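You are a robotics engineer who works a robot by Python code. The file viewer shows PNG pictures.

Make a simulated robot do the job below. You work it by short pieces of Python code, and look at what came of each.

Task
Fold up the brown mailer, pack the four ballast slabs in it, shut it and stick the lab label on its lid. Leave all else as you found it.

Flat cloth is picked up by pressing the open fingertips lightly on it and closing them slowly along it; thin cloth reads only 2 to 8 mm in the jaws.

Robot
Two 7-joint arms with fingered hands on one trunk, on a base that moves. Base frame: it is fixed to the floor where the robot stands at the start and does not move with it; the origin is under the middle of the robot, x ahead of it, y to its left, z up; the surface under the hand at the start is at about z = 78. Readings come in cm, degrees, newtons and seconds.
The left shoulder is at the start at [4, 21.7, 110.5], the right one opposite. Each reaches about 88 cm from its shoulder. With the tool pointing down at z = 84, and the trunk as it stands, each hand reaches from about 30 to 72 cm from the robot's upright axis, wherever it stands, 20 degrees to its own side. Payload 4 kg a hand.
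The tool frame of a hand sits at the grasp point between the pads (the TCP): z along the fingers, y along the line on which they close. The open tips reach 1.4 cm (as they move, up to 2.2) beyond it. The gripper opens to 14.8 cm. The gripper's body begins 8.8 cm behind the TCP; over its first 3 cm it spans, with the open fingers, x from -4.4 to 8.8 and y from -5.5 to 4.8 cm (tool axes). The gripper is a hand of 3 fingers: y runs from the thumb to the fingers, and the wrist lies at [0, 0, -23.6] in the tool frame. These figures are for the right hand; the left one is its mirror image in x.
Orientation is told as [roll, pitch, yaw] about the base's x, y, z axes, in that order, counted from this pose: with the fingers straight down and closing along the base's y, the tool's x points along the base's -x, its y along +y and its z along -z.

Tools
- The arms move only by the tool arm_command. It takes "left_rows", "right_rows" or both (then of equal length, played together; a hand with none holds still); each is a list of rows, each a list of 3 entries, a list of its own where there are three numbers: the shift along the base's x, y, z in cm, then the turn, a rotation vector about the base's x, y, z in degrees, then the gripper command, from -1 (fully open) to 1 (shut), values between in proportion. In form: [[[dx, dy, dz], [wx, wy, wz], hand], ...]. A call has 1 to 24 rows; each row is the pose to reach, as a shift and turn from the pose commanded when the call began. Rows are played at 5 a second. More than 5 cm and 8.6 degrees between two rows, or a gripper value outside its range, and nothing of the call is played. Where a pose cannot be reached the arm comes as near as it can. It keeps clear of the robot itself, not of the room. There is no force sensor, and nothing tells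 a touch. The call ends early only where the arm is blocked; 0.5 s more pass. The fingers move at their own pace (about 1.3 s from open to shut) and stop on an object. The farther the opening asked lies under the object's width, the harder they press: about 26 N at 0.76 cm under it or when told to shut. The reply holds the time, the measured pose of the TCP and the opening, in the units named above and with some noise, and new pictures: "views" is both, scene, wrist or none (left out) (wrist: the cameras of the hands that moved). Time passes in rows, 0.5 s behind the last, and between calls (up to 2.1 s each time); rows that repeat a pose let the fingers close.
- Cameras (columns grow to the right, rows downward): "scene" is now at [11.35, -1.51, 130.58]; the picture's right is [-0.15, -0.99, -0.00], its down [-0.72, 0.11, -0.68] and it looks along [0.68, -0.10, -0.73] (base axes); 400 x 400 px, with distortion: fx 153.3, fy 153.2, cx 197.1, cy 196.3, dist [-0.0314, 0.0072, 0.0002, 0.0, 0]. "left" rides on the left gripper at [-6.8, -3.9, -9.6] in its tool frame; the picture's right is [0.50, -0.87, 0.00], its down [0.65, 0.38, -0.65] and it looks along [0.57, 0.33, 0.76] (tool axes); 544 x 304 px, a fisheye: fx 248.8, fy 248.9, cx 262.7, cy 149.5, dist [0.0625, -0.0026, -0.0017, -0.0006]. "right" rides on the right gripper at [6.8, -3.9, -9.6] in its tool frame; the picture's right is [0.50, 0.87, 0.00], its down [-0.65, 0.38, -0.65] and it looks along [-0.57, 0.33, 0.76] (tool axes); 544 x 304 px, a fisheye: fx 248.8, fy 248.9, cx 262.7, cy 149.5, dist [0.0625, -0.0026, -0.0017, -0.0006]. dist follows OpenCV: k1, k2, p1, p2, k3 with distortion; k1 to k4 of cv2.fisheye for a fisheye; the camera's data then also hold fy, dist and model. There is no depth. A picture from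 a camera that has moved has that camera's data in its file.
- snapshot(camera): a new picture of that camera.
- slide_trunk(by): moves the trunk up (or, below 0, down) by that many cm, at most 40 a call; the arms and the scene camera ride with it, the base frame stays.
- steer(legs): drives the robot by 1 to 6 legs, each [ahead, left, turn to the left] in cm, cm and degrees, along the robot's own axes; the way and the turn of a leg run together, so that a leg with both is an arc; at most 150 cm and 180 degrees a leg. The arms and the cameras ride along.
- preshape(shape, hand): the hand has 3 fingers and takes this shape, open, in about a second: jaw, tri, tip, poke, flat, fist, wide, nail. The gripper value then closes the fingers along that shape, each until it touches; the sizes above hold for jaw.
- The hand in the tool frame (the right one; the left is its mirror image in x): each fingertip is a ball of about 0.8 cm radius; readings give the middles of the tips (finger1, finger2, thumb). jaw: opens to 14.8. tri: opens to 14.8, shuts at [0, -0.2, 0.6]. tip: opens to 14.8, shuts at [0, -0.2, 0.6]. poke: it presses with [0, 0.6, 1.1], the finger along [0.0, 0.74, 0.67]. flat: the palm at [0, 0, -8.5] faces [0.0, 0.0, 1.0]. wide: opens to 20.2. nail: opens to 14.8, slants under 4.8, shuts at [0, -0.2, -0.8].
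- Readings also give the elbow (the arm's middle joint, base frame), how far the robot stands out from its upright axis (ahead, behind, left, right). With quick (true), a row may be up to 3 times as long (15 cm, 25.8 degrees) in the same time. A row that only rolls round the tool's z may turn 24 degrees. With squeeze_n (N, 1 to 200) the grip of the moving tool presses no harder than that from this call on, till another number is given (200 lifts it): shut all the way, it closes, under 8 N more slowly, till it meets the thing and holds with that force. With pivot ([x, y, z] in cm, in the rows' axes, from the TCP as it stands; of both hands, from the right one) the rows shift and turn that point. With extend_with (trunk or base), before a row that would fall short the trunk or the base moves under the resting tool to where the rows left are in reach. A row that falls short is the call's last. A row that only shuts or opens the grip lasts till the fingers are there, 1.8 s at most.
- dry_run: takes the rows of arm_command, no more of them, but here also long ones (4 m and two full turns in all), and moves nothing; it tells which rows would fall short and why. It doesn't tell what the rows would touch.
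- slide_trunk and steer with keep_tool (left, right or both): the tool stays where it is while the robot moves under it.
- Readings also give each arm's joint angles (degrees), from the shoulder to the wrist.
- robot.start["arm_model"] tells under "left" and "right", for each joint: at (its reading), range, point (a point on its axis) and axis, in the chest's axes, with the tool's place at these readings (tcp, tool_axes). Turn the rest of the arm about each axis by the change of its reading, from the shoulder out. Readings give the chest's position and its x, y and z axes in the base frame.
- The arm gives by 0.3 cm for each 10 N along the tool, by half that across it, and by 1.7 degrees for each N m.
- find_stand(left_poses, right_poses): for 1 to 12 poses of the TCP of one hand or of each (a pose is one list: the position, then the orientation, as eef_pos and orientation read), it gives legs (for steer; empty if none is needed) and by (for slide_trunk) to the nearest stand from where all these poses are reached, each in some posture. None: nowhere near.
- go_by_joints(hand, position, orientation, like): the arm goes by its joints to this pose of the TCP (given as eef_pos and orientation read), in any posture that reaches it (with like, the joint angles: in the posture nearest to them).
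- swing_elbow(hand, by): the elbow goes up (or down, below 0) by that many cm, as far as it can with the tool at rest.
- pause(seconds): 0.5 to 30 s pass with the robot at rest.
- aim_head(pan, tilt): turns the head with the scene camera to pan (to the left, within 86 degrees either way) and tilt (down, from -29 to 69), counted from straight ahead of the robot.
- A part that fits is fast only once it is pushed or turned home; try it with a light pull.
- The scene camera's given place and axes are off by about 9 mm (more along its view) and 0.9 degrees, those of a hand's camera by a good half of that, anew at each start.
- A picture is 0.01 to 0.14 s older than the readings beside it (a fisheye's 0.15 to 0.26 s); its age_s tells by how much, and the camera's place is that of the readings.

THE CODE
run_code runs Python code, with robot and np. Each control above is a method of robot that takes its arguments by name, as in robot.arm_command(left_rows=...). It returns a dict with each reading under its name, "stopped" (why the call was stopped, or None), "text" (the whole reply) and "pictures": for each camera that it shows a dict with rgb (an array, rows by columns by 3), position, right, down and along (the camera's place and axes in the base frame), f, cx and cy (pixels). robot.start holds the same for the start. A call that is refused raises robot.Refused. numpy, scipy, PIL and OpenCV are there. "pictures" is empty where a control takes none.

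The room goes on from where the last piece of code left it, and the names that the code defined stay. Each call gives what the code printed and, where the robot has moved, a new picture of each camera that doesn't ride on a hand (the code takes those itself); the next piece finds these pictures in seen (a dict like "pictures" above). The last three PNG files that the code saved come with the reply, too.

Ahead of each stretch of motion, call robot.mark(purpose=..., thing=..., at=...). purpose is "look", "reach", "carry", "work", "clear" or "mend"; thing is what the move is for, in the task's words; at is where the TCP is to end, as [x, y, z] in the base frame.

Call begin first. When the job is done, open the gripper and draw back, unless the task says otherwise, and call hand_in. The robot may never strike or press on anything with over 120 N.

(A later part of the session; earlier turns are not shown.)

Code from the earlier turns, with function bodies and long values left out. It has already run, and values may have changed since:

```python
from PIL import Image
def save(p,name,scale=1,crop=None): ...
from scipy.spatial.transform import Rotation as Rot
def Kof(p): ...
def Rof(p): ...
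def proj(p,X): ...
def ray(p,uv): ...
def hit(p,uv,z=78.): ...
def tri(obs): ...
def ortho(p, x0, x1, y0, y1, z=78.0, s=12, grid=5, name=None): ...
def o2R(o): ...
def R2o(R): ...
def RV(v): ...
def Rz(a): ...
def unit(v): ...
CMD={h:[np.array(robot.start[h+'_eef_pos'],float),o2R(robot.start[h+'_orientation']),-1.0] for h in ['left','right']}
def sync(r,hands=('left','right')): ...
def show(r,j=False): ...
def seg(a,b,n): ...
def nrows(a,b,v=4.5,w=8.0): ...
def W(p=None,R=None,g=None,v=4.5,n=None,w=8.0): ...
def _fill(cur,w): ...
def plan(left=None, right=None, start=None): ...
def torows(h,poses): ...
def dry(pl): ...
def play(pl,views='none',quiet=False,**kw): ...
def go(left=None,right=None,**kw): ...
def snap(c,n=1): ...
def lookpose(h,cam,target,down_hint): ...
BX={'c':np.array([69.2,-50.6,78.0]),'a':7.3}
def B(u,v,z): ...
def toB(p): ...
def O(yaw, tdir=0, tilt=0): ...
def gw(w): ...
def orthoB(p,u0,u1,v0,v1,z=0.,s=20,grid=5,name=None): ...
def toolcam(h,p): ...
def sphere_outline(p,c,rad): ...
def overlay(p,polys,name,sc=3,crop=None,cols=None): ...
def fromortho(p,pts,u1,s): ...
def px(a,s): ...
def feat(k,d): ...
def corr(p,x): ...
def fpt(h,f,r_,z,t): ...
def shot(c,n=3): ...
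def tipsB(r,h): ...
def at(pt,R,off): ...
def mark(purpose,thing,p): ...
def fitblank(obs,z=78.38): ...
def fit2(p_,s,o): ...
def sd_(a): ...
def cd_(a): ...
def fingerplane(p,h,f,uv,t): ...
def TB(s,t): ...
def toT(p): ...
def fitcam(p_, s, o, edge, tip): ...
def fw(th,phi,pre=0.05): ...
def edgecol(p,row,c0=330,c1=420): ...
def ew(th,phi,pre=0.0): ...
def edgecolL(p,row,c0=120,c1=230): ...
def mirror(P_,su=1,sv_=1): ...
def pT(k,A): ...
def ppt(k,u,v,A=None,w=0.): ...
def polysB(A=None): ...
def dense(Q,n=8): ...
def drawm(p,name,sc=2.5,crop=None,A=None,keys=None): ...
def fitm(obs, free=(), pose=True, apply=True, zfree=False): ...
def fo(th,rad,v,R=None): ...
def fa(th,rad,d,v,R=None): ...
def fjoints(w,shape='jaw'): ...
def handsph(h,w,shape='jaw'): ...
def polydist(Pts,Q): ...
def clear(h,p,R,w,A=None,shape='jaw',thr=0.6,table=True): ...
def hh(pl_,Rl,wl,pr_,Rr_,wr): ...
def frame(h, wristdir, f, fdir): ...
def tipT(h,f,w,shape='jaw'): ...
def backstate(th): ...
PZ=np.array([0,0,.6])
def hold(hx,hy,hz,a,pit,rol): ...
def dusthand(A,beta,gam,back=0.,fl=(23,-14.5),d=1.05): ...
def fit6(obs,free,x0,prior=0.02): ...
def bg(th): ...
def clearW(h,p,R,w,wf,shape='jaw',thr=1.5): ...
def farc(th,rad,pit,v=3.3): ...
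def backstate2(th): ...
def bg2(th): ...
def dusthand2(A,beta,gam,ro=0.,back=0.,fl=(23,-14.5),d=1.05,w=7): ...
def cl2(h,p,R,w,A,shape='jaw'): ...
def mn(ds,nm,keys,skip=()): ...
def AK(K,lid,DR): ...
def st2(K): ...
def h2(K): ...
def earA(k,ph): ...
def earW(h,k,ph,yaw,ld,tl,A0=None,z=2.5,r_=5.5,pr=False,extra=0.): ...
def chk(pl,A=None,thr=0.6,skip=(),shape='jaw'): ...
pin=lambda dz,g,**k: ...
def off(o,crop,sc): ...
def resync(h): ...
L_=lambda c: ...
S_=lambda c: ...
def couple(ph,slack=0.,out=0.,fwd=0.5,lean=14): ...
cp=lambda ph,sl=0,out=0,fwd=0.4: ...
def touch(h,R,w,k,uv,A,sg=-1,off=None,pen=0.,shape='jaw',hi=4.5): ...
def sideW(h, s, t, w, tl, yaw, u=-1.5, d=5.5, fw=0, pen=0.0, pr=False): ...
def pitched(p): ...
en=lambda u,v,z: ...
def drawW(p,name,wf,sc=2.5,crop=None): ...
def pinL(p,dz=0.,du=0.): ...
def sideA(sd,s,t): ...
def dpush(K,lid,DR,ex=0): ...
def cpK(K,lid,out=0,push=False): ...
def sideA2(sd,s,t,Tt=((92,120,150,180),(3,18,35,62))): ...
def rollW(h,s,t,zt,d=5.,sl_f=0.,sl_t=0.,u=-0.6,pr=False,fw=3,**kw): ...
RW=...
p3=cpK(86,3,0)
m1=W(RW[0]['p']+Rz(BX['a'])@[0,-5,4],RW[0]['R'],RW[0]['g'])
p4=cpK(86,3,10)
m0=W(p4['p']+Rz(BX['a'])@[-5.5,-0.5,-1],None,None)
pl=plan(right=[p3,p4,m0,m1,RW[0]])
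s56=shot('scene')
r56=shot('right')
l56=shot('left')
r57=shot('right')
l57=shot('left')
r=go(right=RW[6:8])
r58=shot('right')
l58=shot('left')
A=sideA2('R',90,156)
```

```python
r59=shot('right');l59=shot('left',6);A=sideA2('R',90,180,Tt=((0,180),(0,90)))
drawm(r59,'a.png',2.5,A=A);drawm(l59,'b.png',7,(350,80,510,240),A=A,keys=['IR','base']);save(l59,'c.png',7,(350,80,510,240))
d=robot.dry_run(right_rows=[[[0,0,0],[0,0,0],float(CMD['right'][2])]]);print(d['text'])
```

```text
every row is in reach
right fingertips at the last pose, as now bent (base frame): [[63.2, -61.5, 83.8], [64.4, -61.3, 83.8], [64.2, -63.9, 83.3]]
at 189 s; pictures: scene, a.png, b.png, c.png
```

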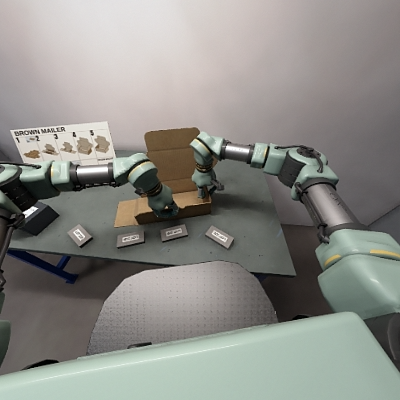

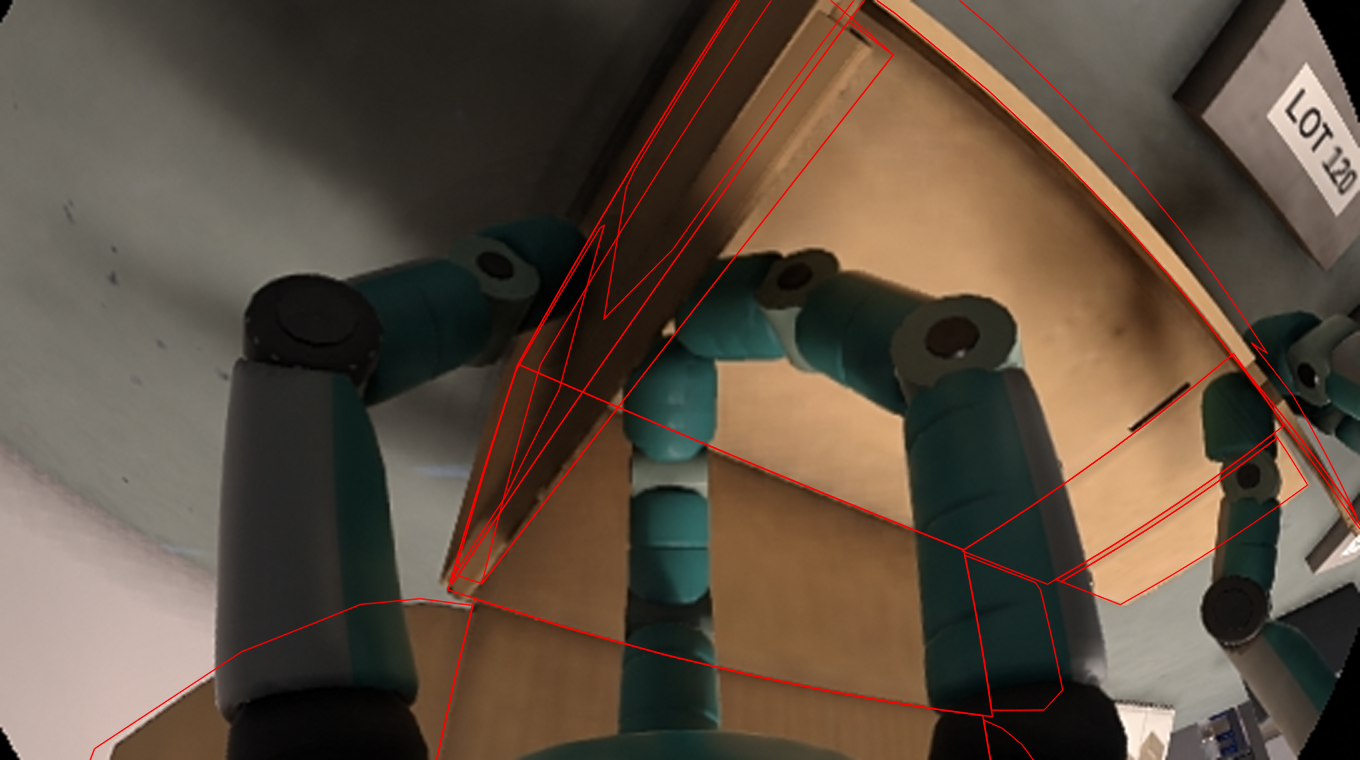

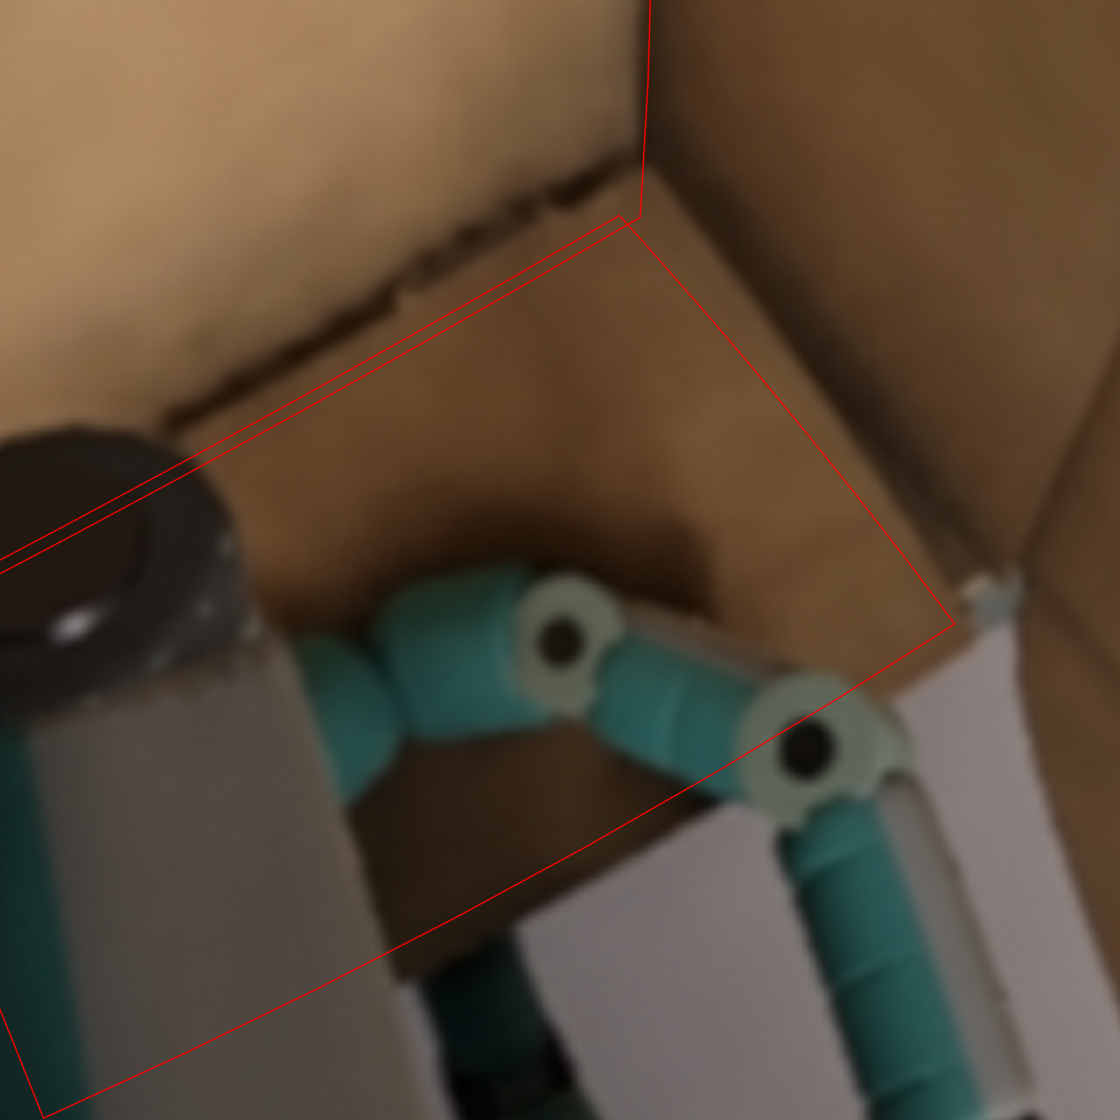

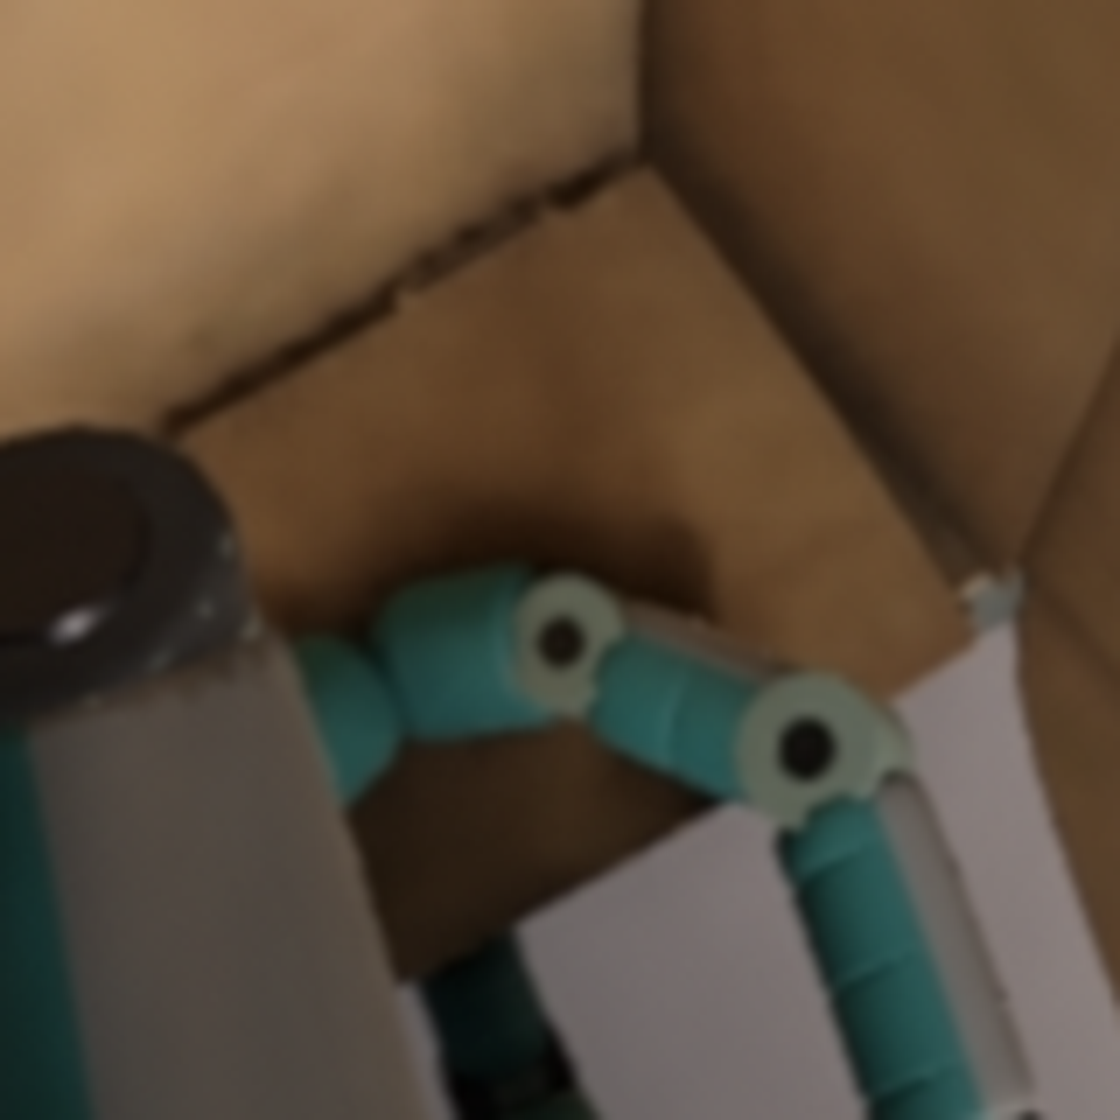

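```python
w9=rollW('right',90,180,4.6,d=4.4,pr=True);w9['g']=0.85;w9['v']=0.8
r=go(right=[w9,W(g=1)])
r60=shot('right');l60=shot('left',6);A=sideA2('R',90,180,Tt=((0,180),(0,90)))
drawm(r60,'a.png',2.5,A=A);drawm(l60,'b.png',7,(350,80,510,240),A=A,keys=['IR','base']);save(l60,'c.png',7,(350,80,510,240))
print(tipsB(r,'right'))
```

```text
90 180 [ -0.6 -12.5   4.9] [ -0.6 -10.    4.6] 1.7 tilt -7 (4.1, 'lid:f2L2') (2.4, 'F:f1L2') (0.6, 'SR:f1tip') (0.5, 'IR:f1L1') (9.4, 'wrist', 'wrist')
t 189.8 stopped None
  left [ 54.4  -48.53  84.28] [-6.5, 14.1, 94.9] w 0.65 err [-0.05 -0.18  0.53] 0.4 ('J', [90.3, 27.5, -98.1, 107.7, -119.1, 79.6, 58.9], 'elb', [40.69, -17.06, 111.16])
  right [ 64.07 -62.52  83.63] [-6.3, -3.2, 7.8] w 2.46 err [0.08 0.2  0.33] 0.7 ('J', [87.4, 20.9, -93.2, 82.7, -132.7, 108.6, 115.4], 'elb', [49.1, -84.68, 109.45])
[[ -1.01 -10.19   5.57]
 [ -0.01 -10.25   5.6 ]
 [ -0.5  -12.35   5.55]]
at 190 s; pictures: scene, a.png, b.png, c.png
```

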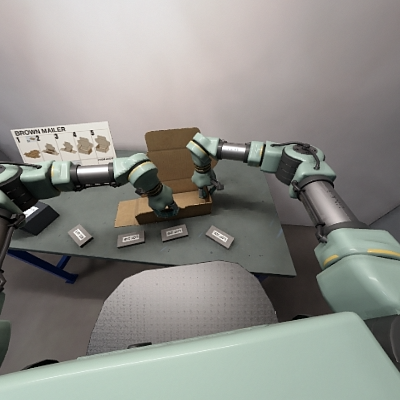

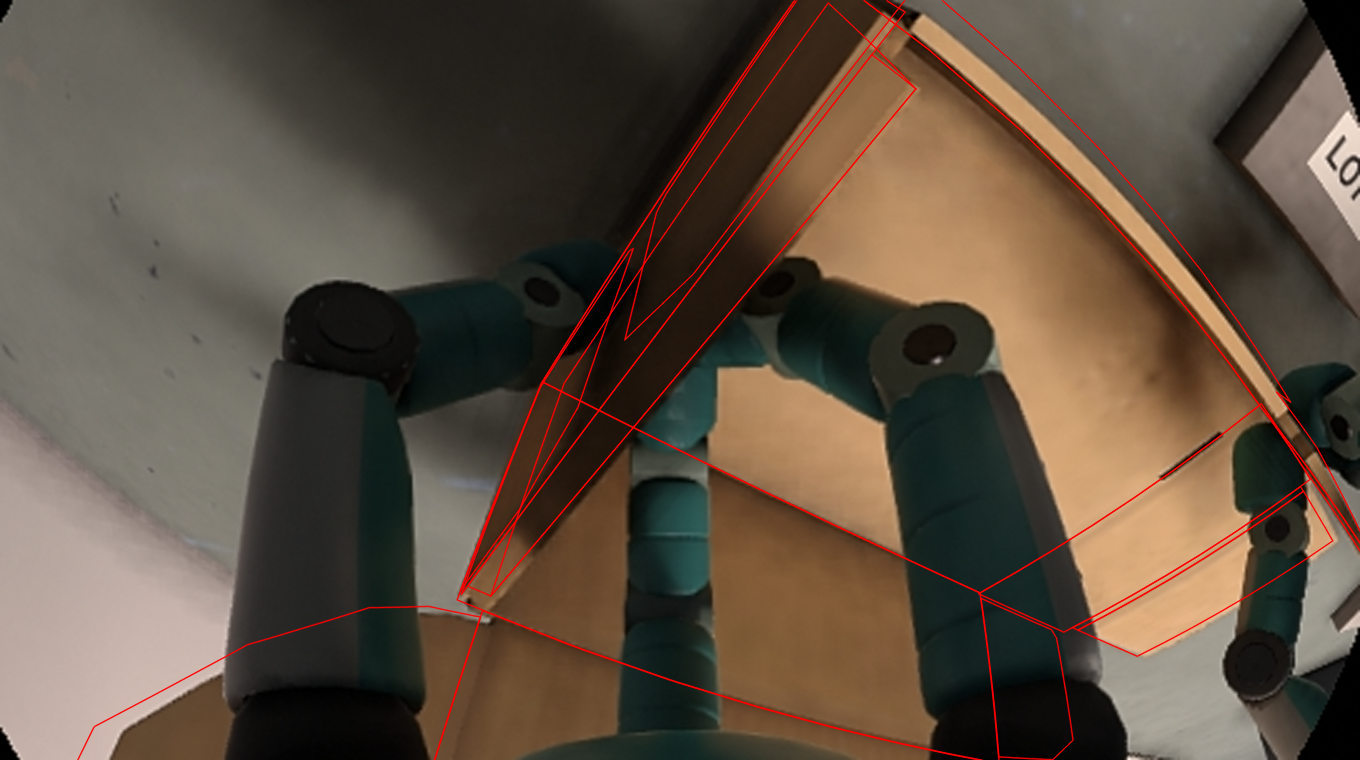

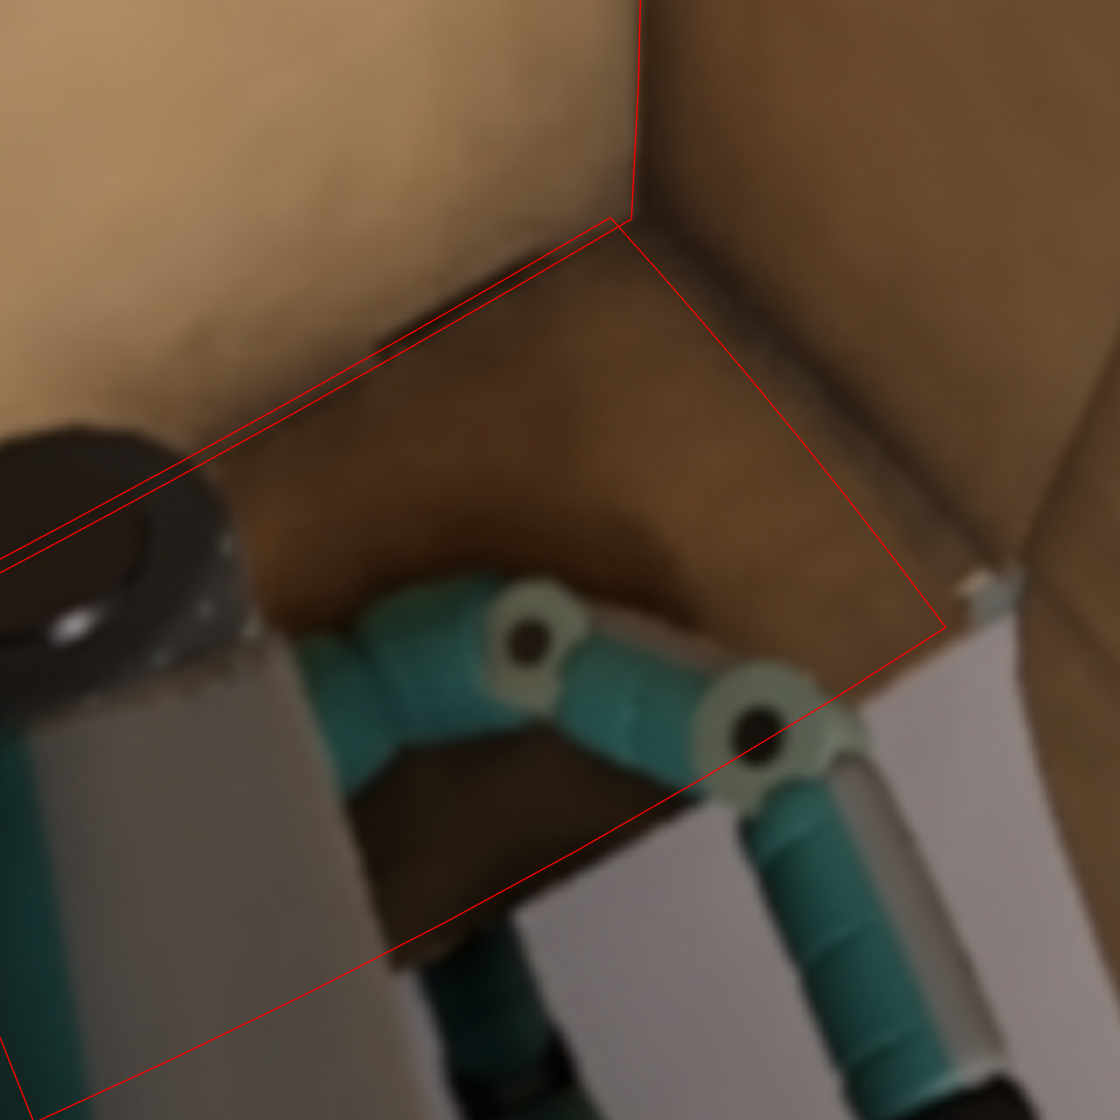

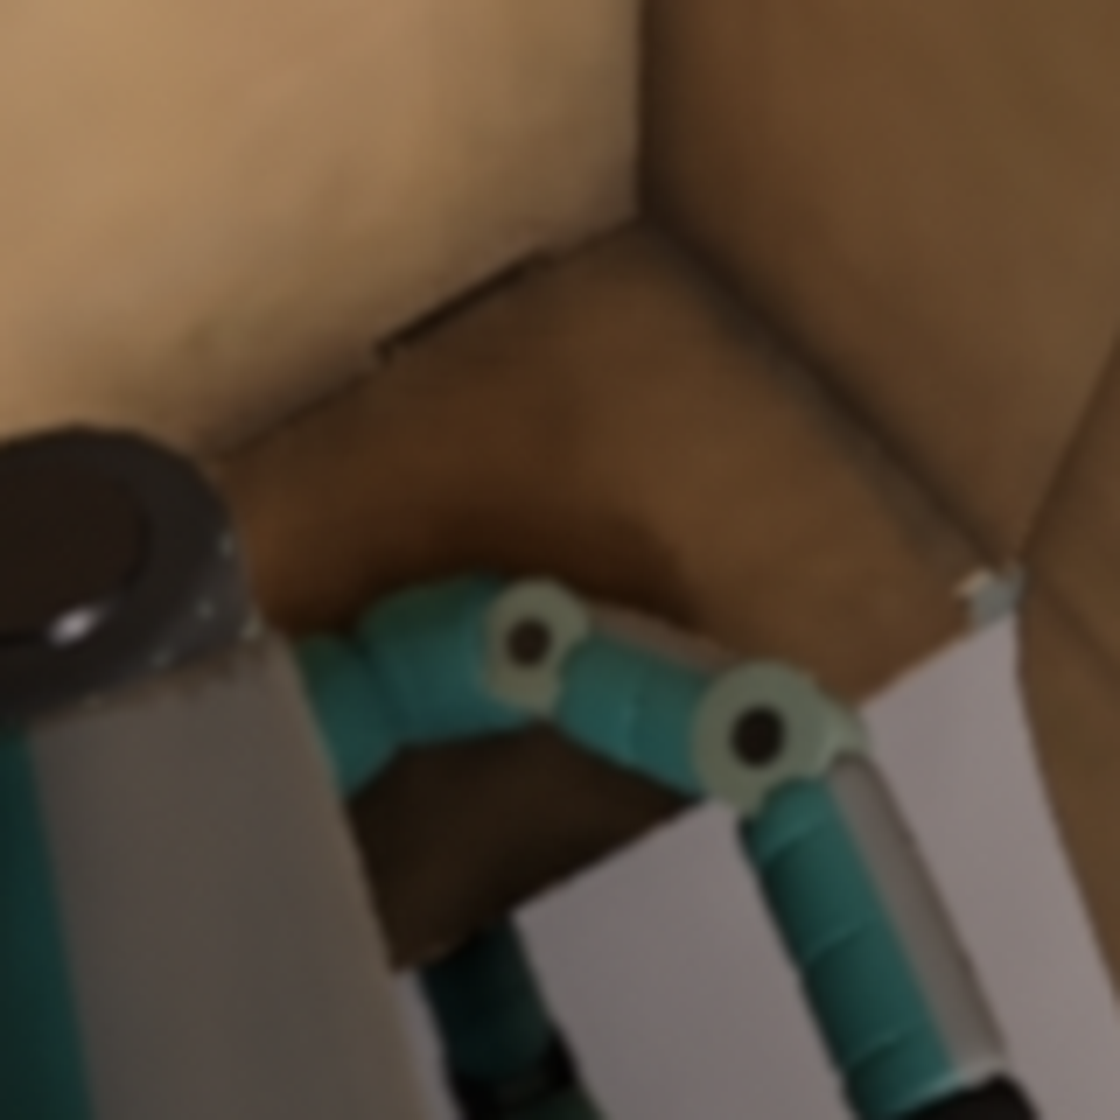

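```python
mark('clear','brown mailer: right side wall',CMD['right'][0])
r=go(right=W(CMD['right'][0]+[0,0,0.3],g=gw(5.5),n=2))
r61=shot('right');l61=shot('left',6);s61=shot('scene')
drawm(r61,'a.png',2.5,A=A);save(l61,'c.png',7,(350,80,510,240));drawm(s61,'b.png',5,(90,110,290,250),A=A)
print(tipsB(r,'right'))
```

```text
t 191.8 stopped None
  left [ 54.41 -48.54  84.28] [-6.4, 14.1, 95.0] w 0.65 err [-0.04 -0.19  0.53] 0.4 ('J', [90.4, 27.5, -98.1, 107.8, -119.1, 79.6, 58.9], 'elb', [40.69, -17.06, 111.16])
  right [ 63.95 -62.57  83.59] [-6.3, -2.9, 7.8] w 5.59 err [-0.04  0.15 -0.01] 0.7 ('J', [87.4, 21.1, -93.3, 82.9, -132.7, 108.7, 115.4], 'elb', [48.64, -84.56, 109.65])
[[ -3.81  -8.89   4.67]
 [  2.36  -8.87   4.95]
 [ -0.66 -14.16   5.4 ]]
at 192 s; pictures: scene, a.png, c.png, b.png
```

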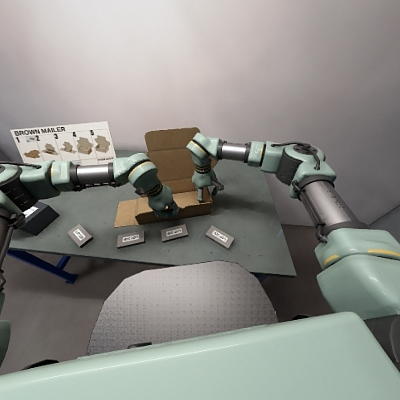

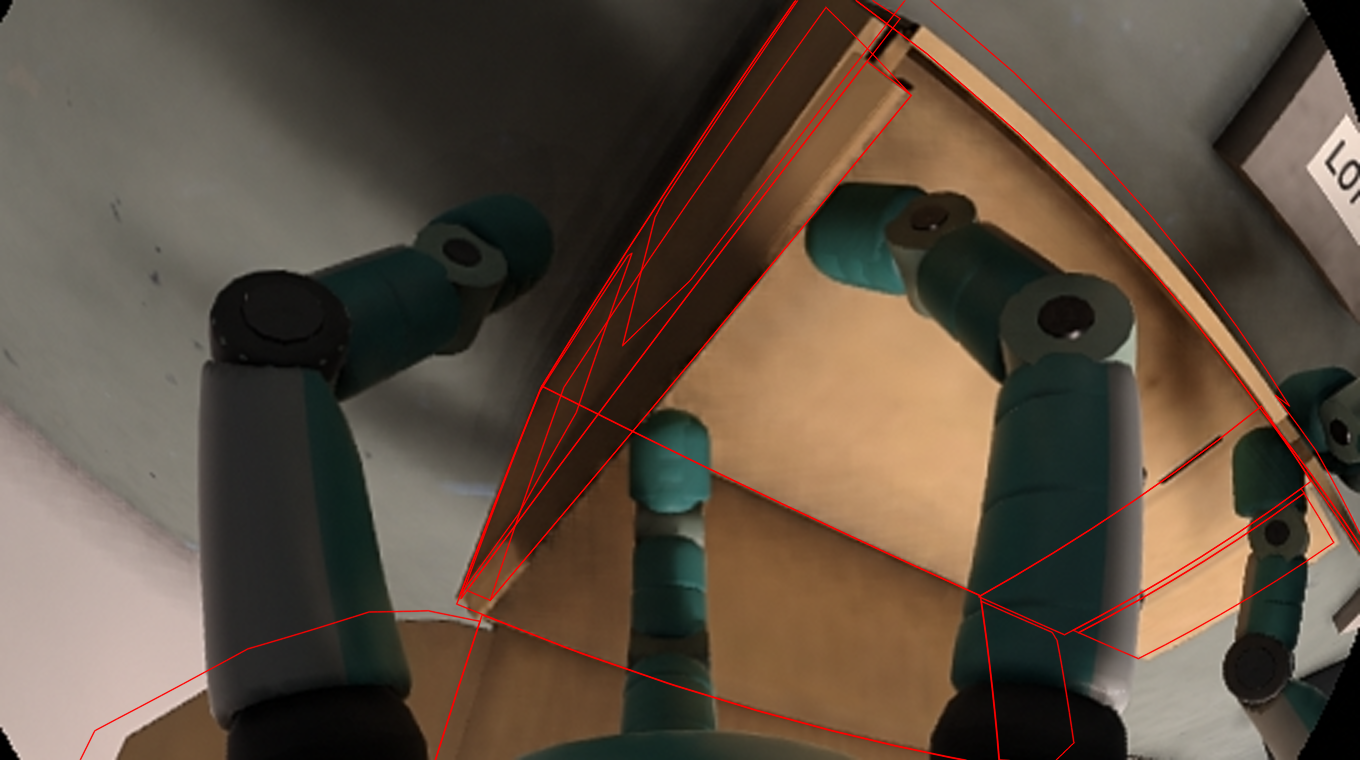

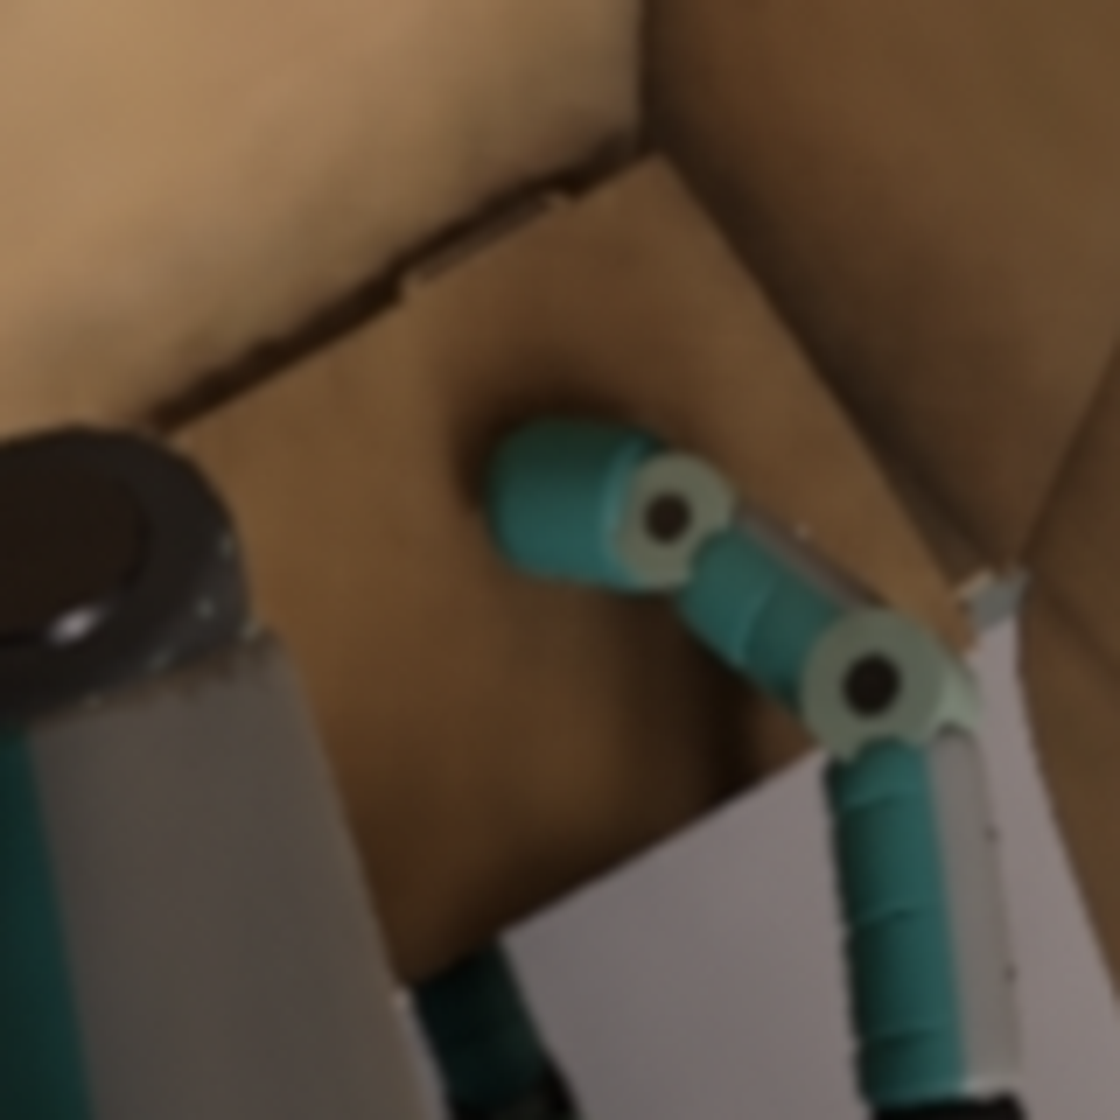

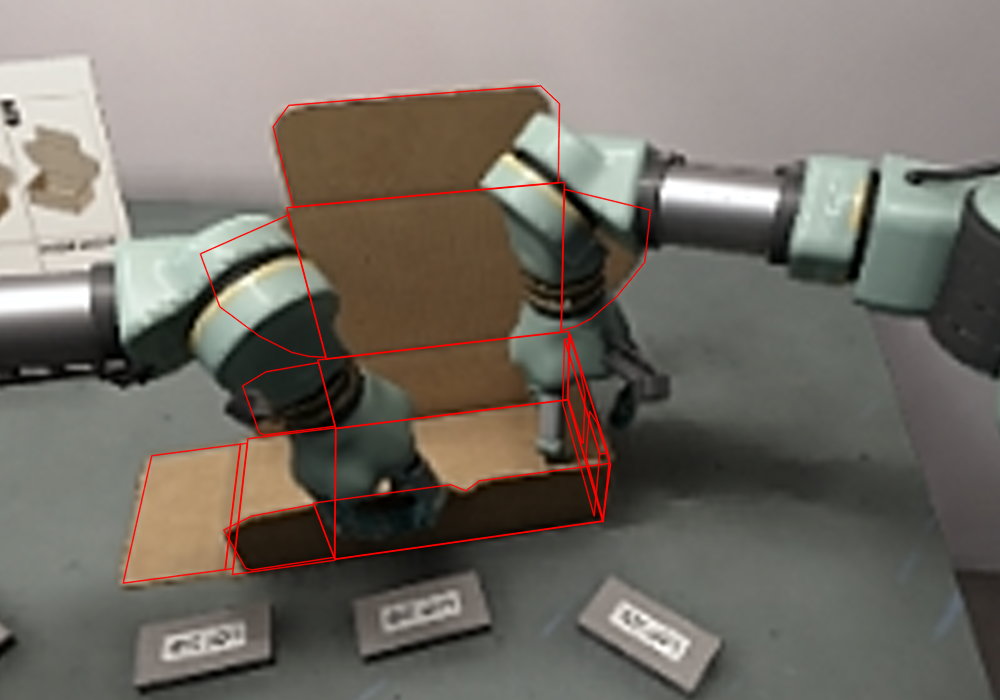

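```python
def zoom(p,crop,sc,gain=1.8):
    im=Image.fromarray(p['rgb']).crop(crop);im=im.resize((im.width*sc,im.height*sc),Image.BICUBIC)
    return np.clip(np.array(im).astype(float)*gain,0,255).astype(np.uint8)
cr=(392,98,452,143)
ims=[zoom(p,cr,11) for p in (l56,l59,l60,l61)]
Image.fromarray(np.vstack([np.hstack(ims[:2]),np.hstack(ims[2:])])).save('a.png')
for p in (l56,l59,l60,l61): print(np.round(p['position'],2),(proj(p,[B(2.45,-11.18,.3),B(5.64,-11.18,.3),B(5.64,-10.9,.3),B(5.64,-11.18,.6)])-cr[:2]).round(1).tolist())
cr=(335,0,385,50)
Image.fromarray(np.hstack([zoom(p,cr,12,1.3) for p in (r60,r61)])).save('b.png')
```

```text
[ 56.8  -39.26  92.53] [[11.0, 31.7], [34.7, 18.1], [34.7, 16.6], [36.2, 19.9]]
[ 56.81 -39.21  92.53] [[10.8, 32.6], [34.5, 19.1], [34.5, 17.6], [36.0, 20.9]]
[ 57.01 -39.14  92.45] [[9.5, 33.0], [33.2, 19.4], [33.2, 17.9], [34.7, 21.3]]
[ 57.02 -39.15  92.45] [[9.5, 33.2], [33.3, 19.6], [33.3, 18.1], [34.8, 21.4]]
at 192 s; pictures: a.png, b.png
```

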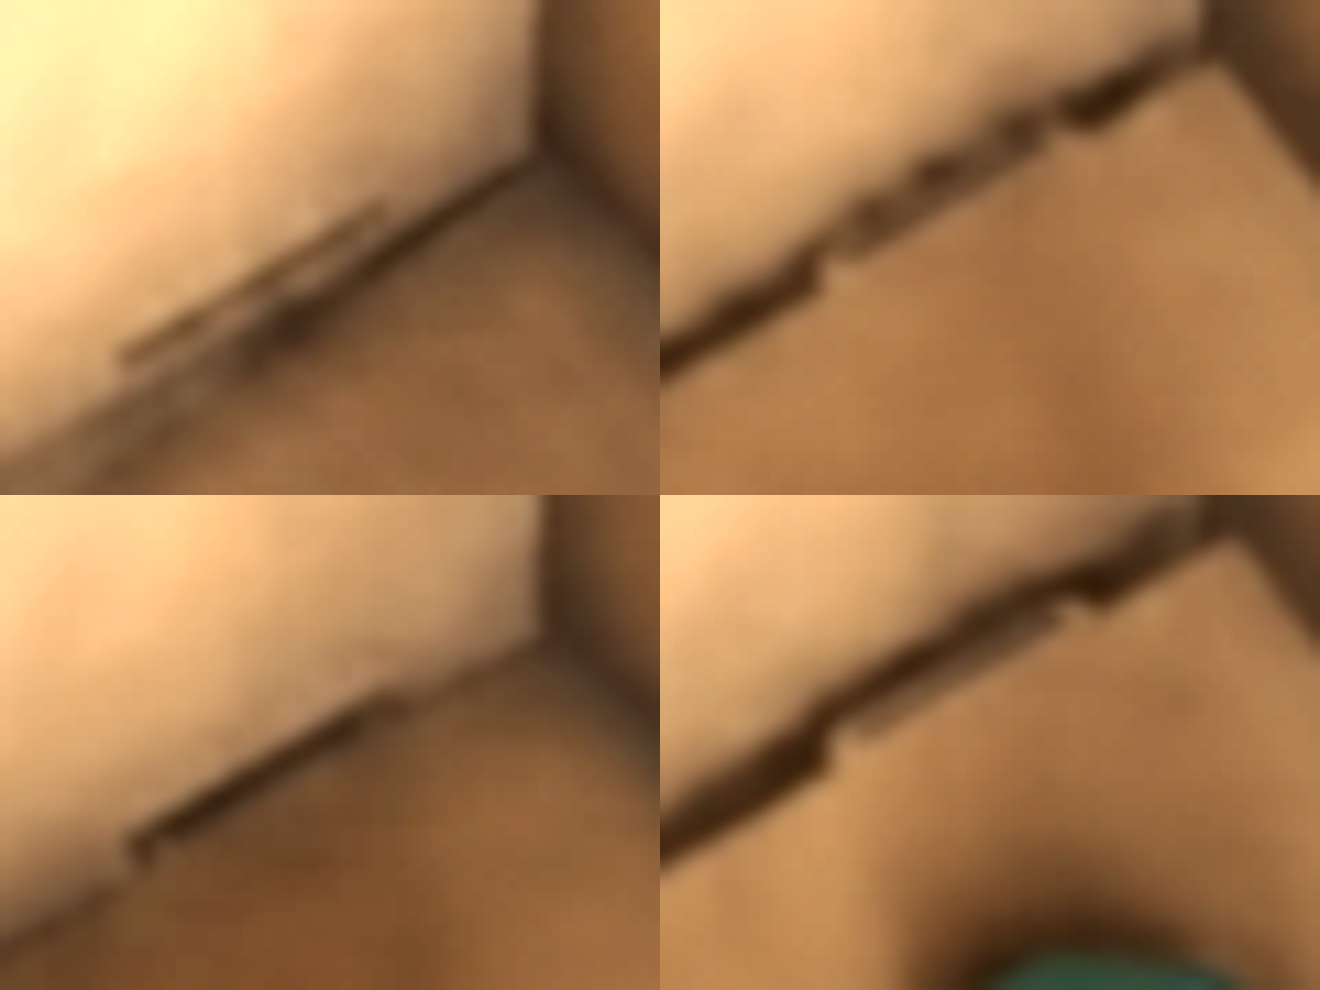

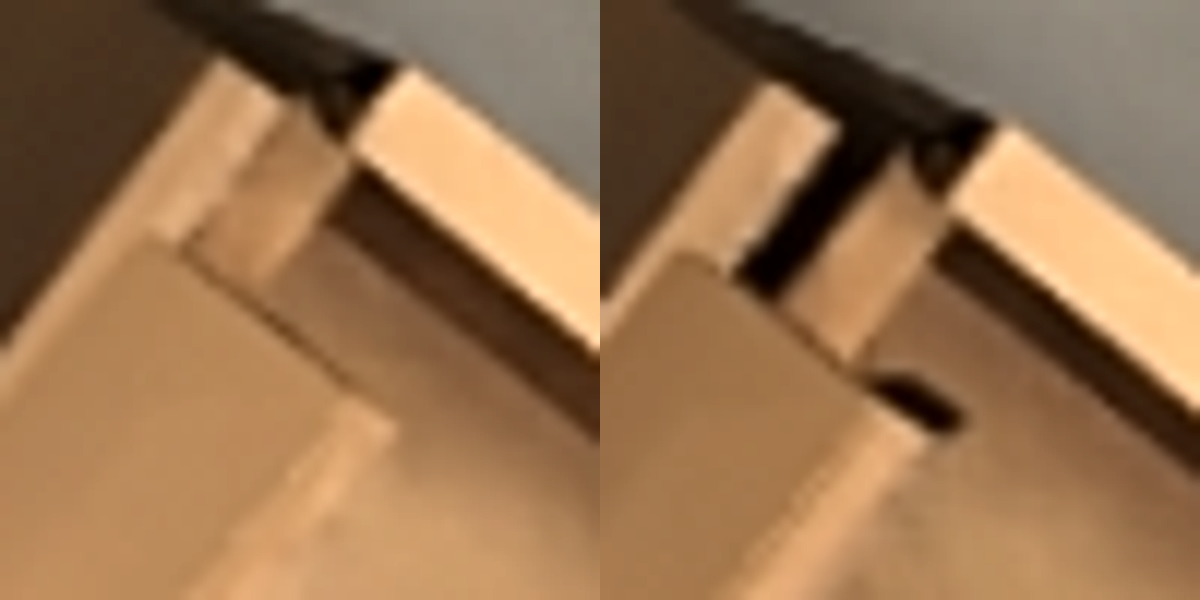

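```python
Rv=rollW('right',90,180,4.0,d=4.9)['R'];print(R2o(Rv))
pz=lambda z,g,**k:W(at((-0.6,-11.0,z),Rv,PZ),Rv,g,**k)
mark('work','brown mailer: right inner panel, tabs into the slots',pz(2.0,1)['p'])
r=go(right=[pz(3.6,gw(4.2),v=1.0),W(g=1),pz(2.8,1,v=0.5),pz(2.0,1,v=0.5)])
r62=shot('right');l62=shot('left',6)
print(tipsB(r,'right'))
cr=(392,98,452,143);Image.fromarray(np.hstack([zoom(p,cr,11) for p in (l60,l62)])).save('a.png');drawm(r62,'b.png',2.5,A=A)
```

```text
[-4.58 -2.99  7.97]
t 197.0 stopped None
  left [ 54.39 -48.55  84.28] [-6.6, 14.1, 94.9] w 0.65 err [-0.06 -0.2   0.53] 0.3 ('J', [90.2, 27.5, -98.2, 107.4, -119.1, 79.5, 58.7], 'elb', [40.93, -17.37, 110.96])
  right [ 64.15 -62.86  81.91] [-4.2, -3.3, 7.4] w 1.28 err [0.14 0.03 1.31] 0.7 ('J', [84.6, 22.2, -91.9, 82.4, -132.9, 105.7, 115.8], 'elb', [48.48, -85.56, 107.76])
[[ -1.32 -10.28   3.68]
 [ -0.38 -10.43   3.42]
 [ -0.45 -12.3    3.51]]
at 197 s; pictures: scene, a.png, b.png
```

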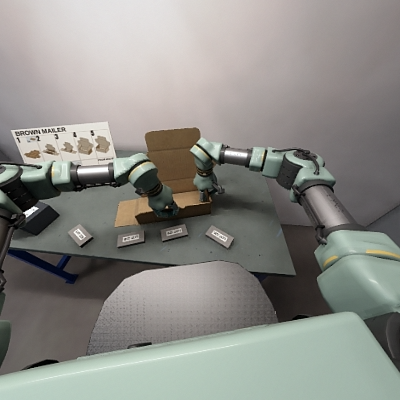

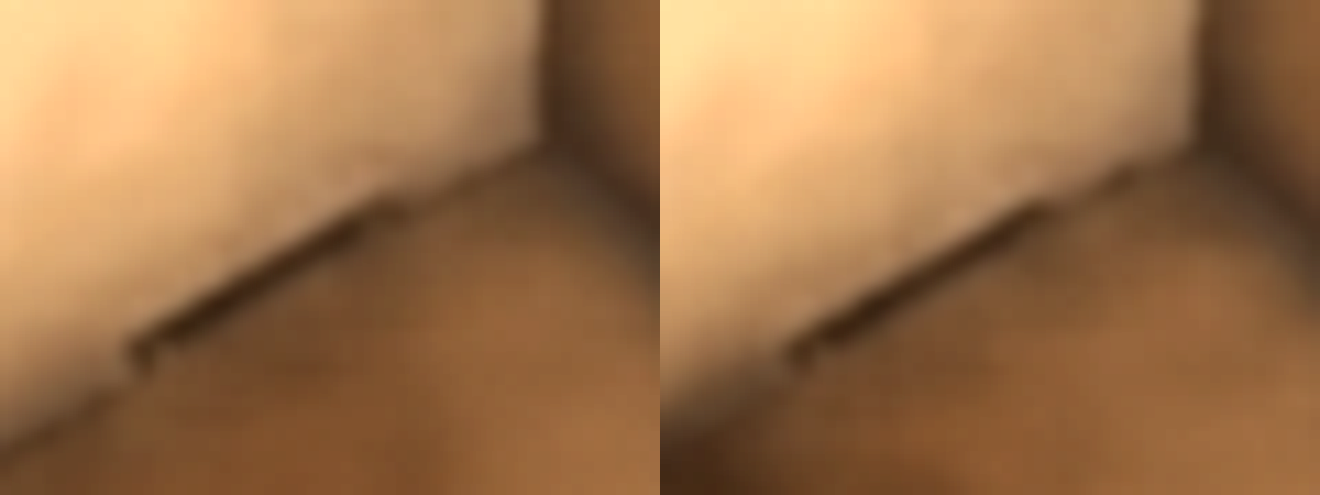

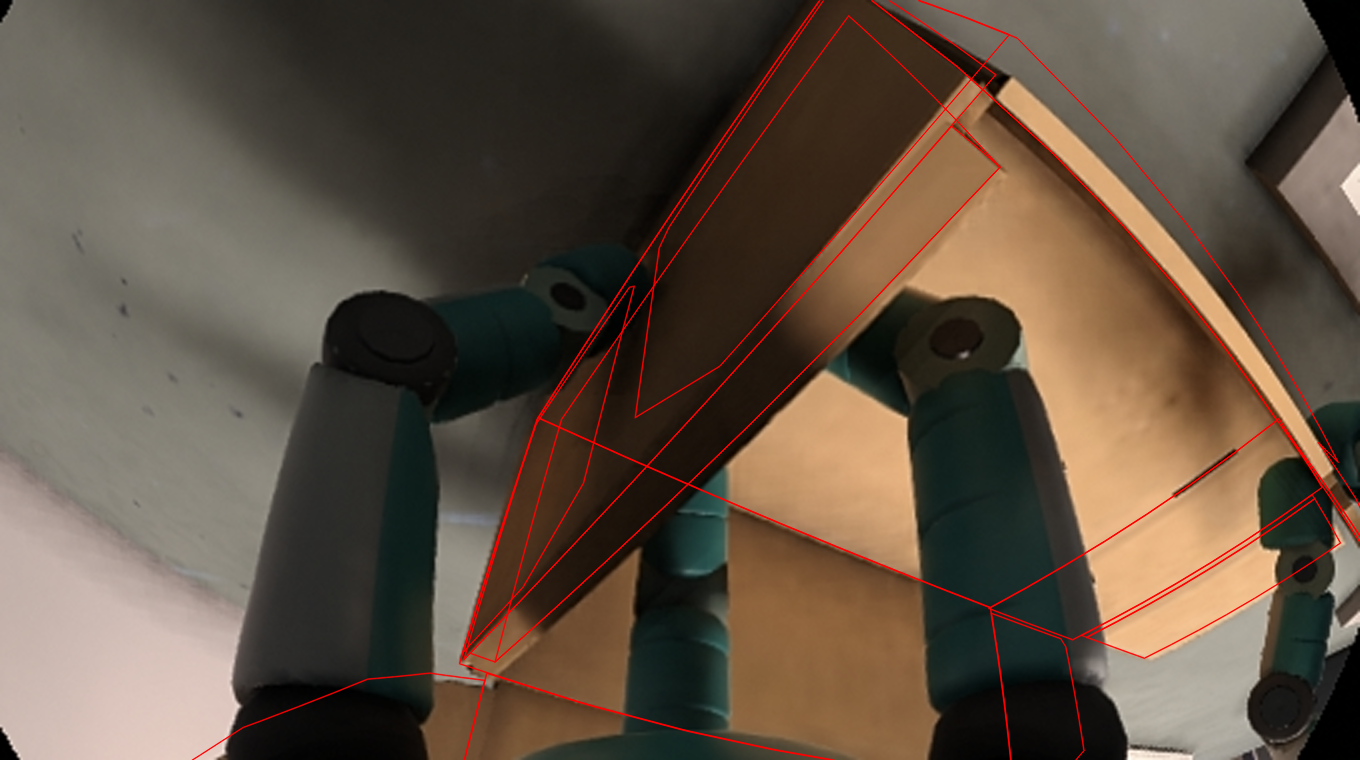

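```python
r=go(right=[pz(3.1,1,n=1),pz(3.3,gw(5.0),n=2)])
r63=shot('right');l63=shot('left',6)
print(tipsB(r,'right'))
save(l63,'a.png',7,(350,80,510,240));drawm(r63,'b.png',2.5,A=A)
```

```text
t 198.3 stopped None
  left [ 54.41 -48.55  84.27] [-6.4, 14.0, 94.9] w 0.65 err [-0.04 -0.2   0.52] 0.3 ('J', [90.4, 27.5, -98.2, 107.7, -119.1, 79.6, 58.9], 'elb', [40.5, -17.34, 110.84])
  right [ 64.09 -62.83  81.83] [-4.4, -2.8, 7.7] w 5.62 err [ 0.08  0.06 -0.07] 0.4 ('J', [84.8, 22.1, -92.1, 82.7, -132.6, 106.0, 115.6], 'elb', [48.63, -85.42, 108.05])
[[ -3.58  -9.08   3.06]
 [  2.65  -8.96   3.4 ]
 [ -0.54 -14.07   3.52]]
at 199 s; pictures: scene, a.png, b.png
```

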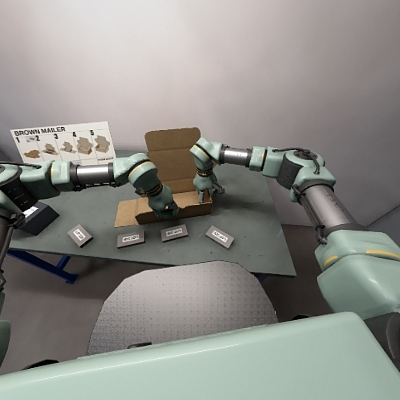

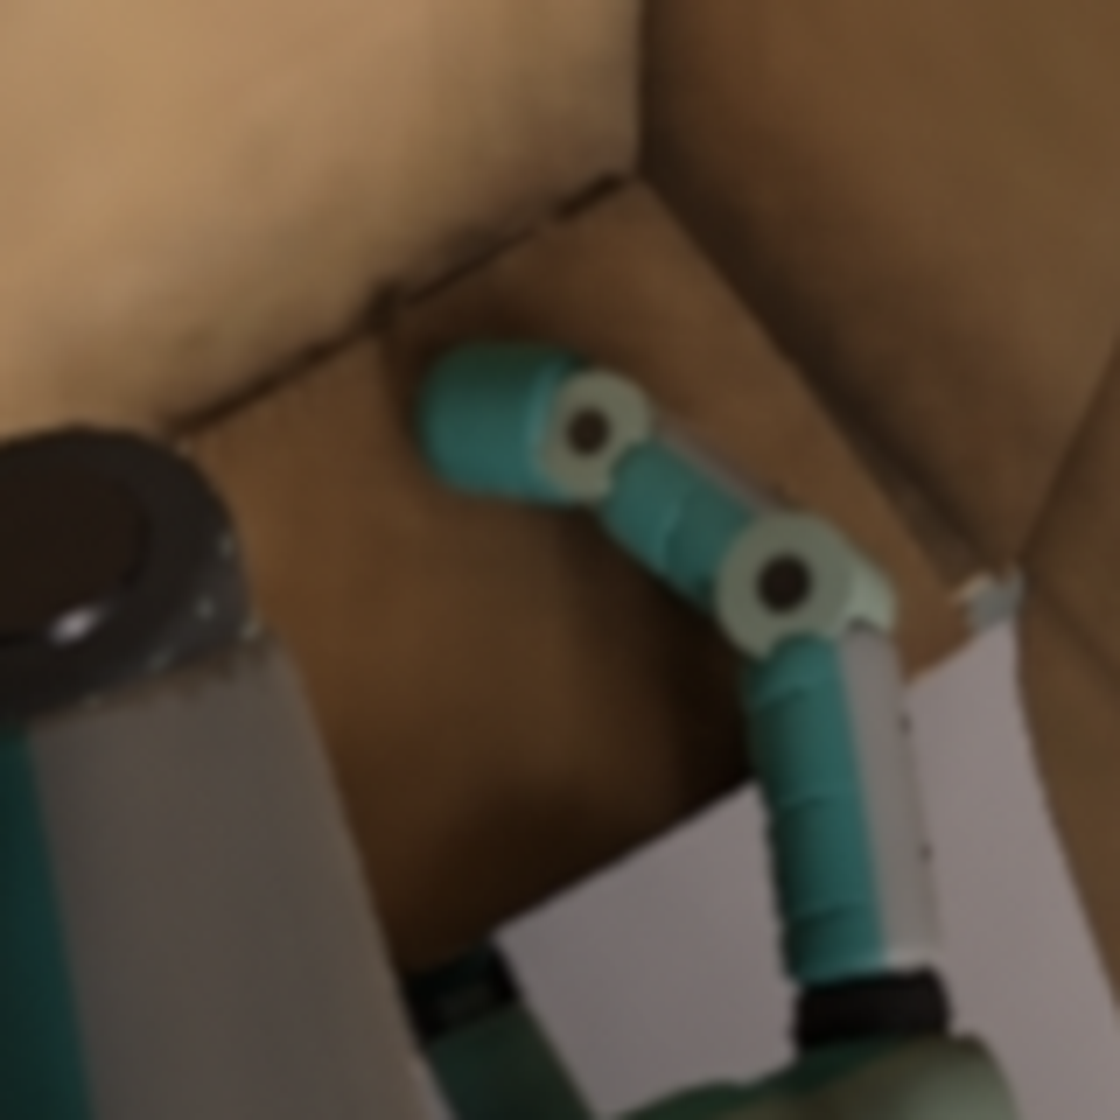

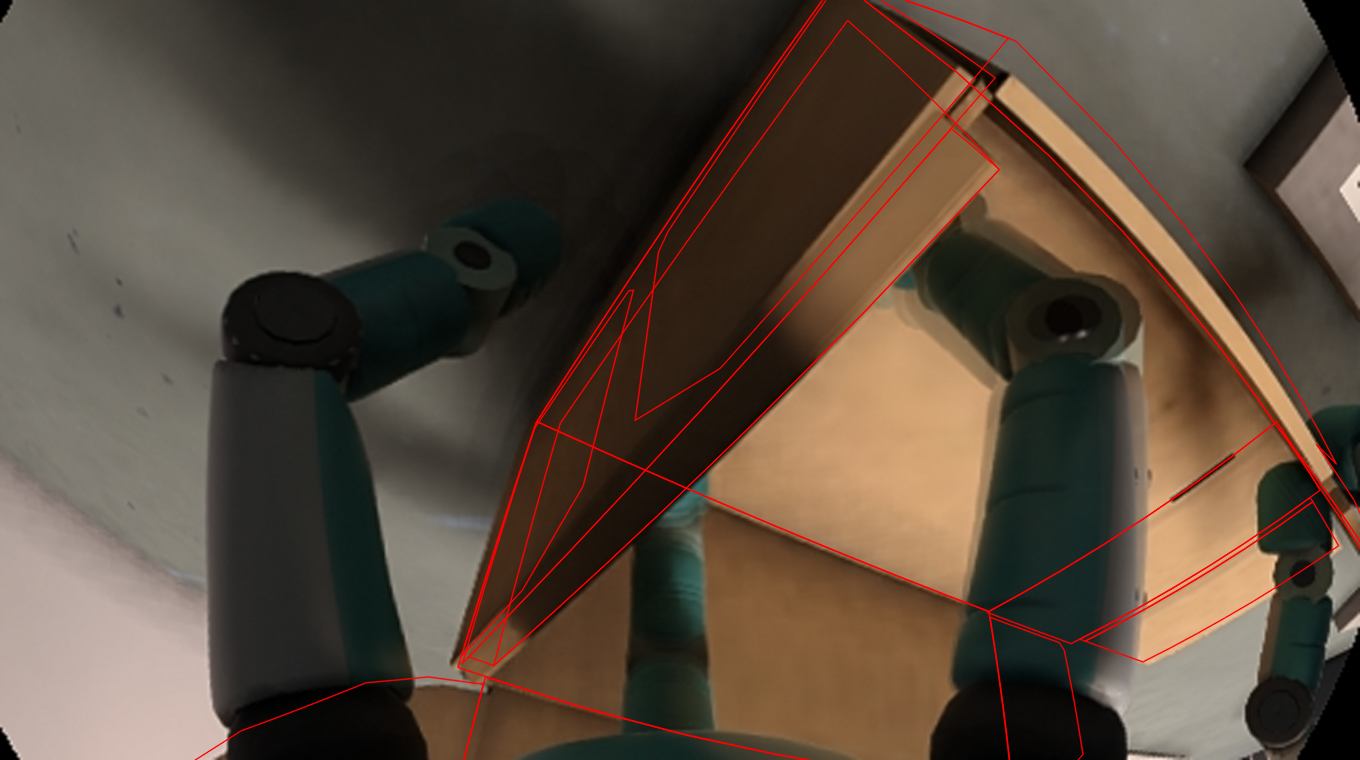

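```python
r63=shot('right',6)
def zc(p,pt,hw=26,sc=12,gain=1.15):
    c=np.round(proj(p,[B(*pt)])[0]).astype(int);cr=(c[0]-hw,c[1]-hw,c[0]+hw,c[1]+hw);return zoom(p,cr,sc,gain)
ims=[zc(p,(-7.2,-11.2,8.8)) for p in (r60,r62,r63,r58)]
Image.fromarray(np.vstack([np.hstack(ims[:2]),np.hstack(ims[2:])])).save('a.png')
for p in (r60,r62,r63,r58): print(np.round(toB(p['position']),2))
ims=[zc(p,(6.8,-11.2,8.6),20,16,1.8) for p in (l60,l62,l63,l59)]
Image.fromarray(np.vstack([np.hstack(ims[:2]),np.hstack(ims[2:])])).save('b.png')
```

```text
[ -7.59 -13.48  15.86]
[ -7.59 -14.16  14.02]
[ -7.56 -14.19  14.06]
[ -7.52 -13.57  15.77]
at 199 s; pictures: a.png, b.png
```

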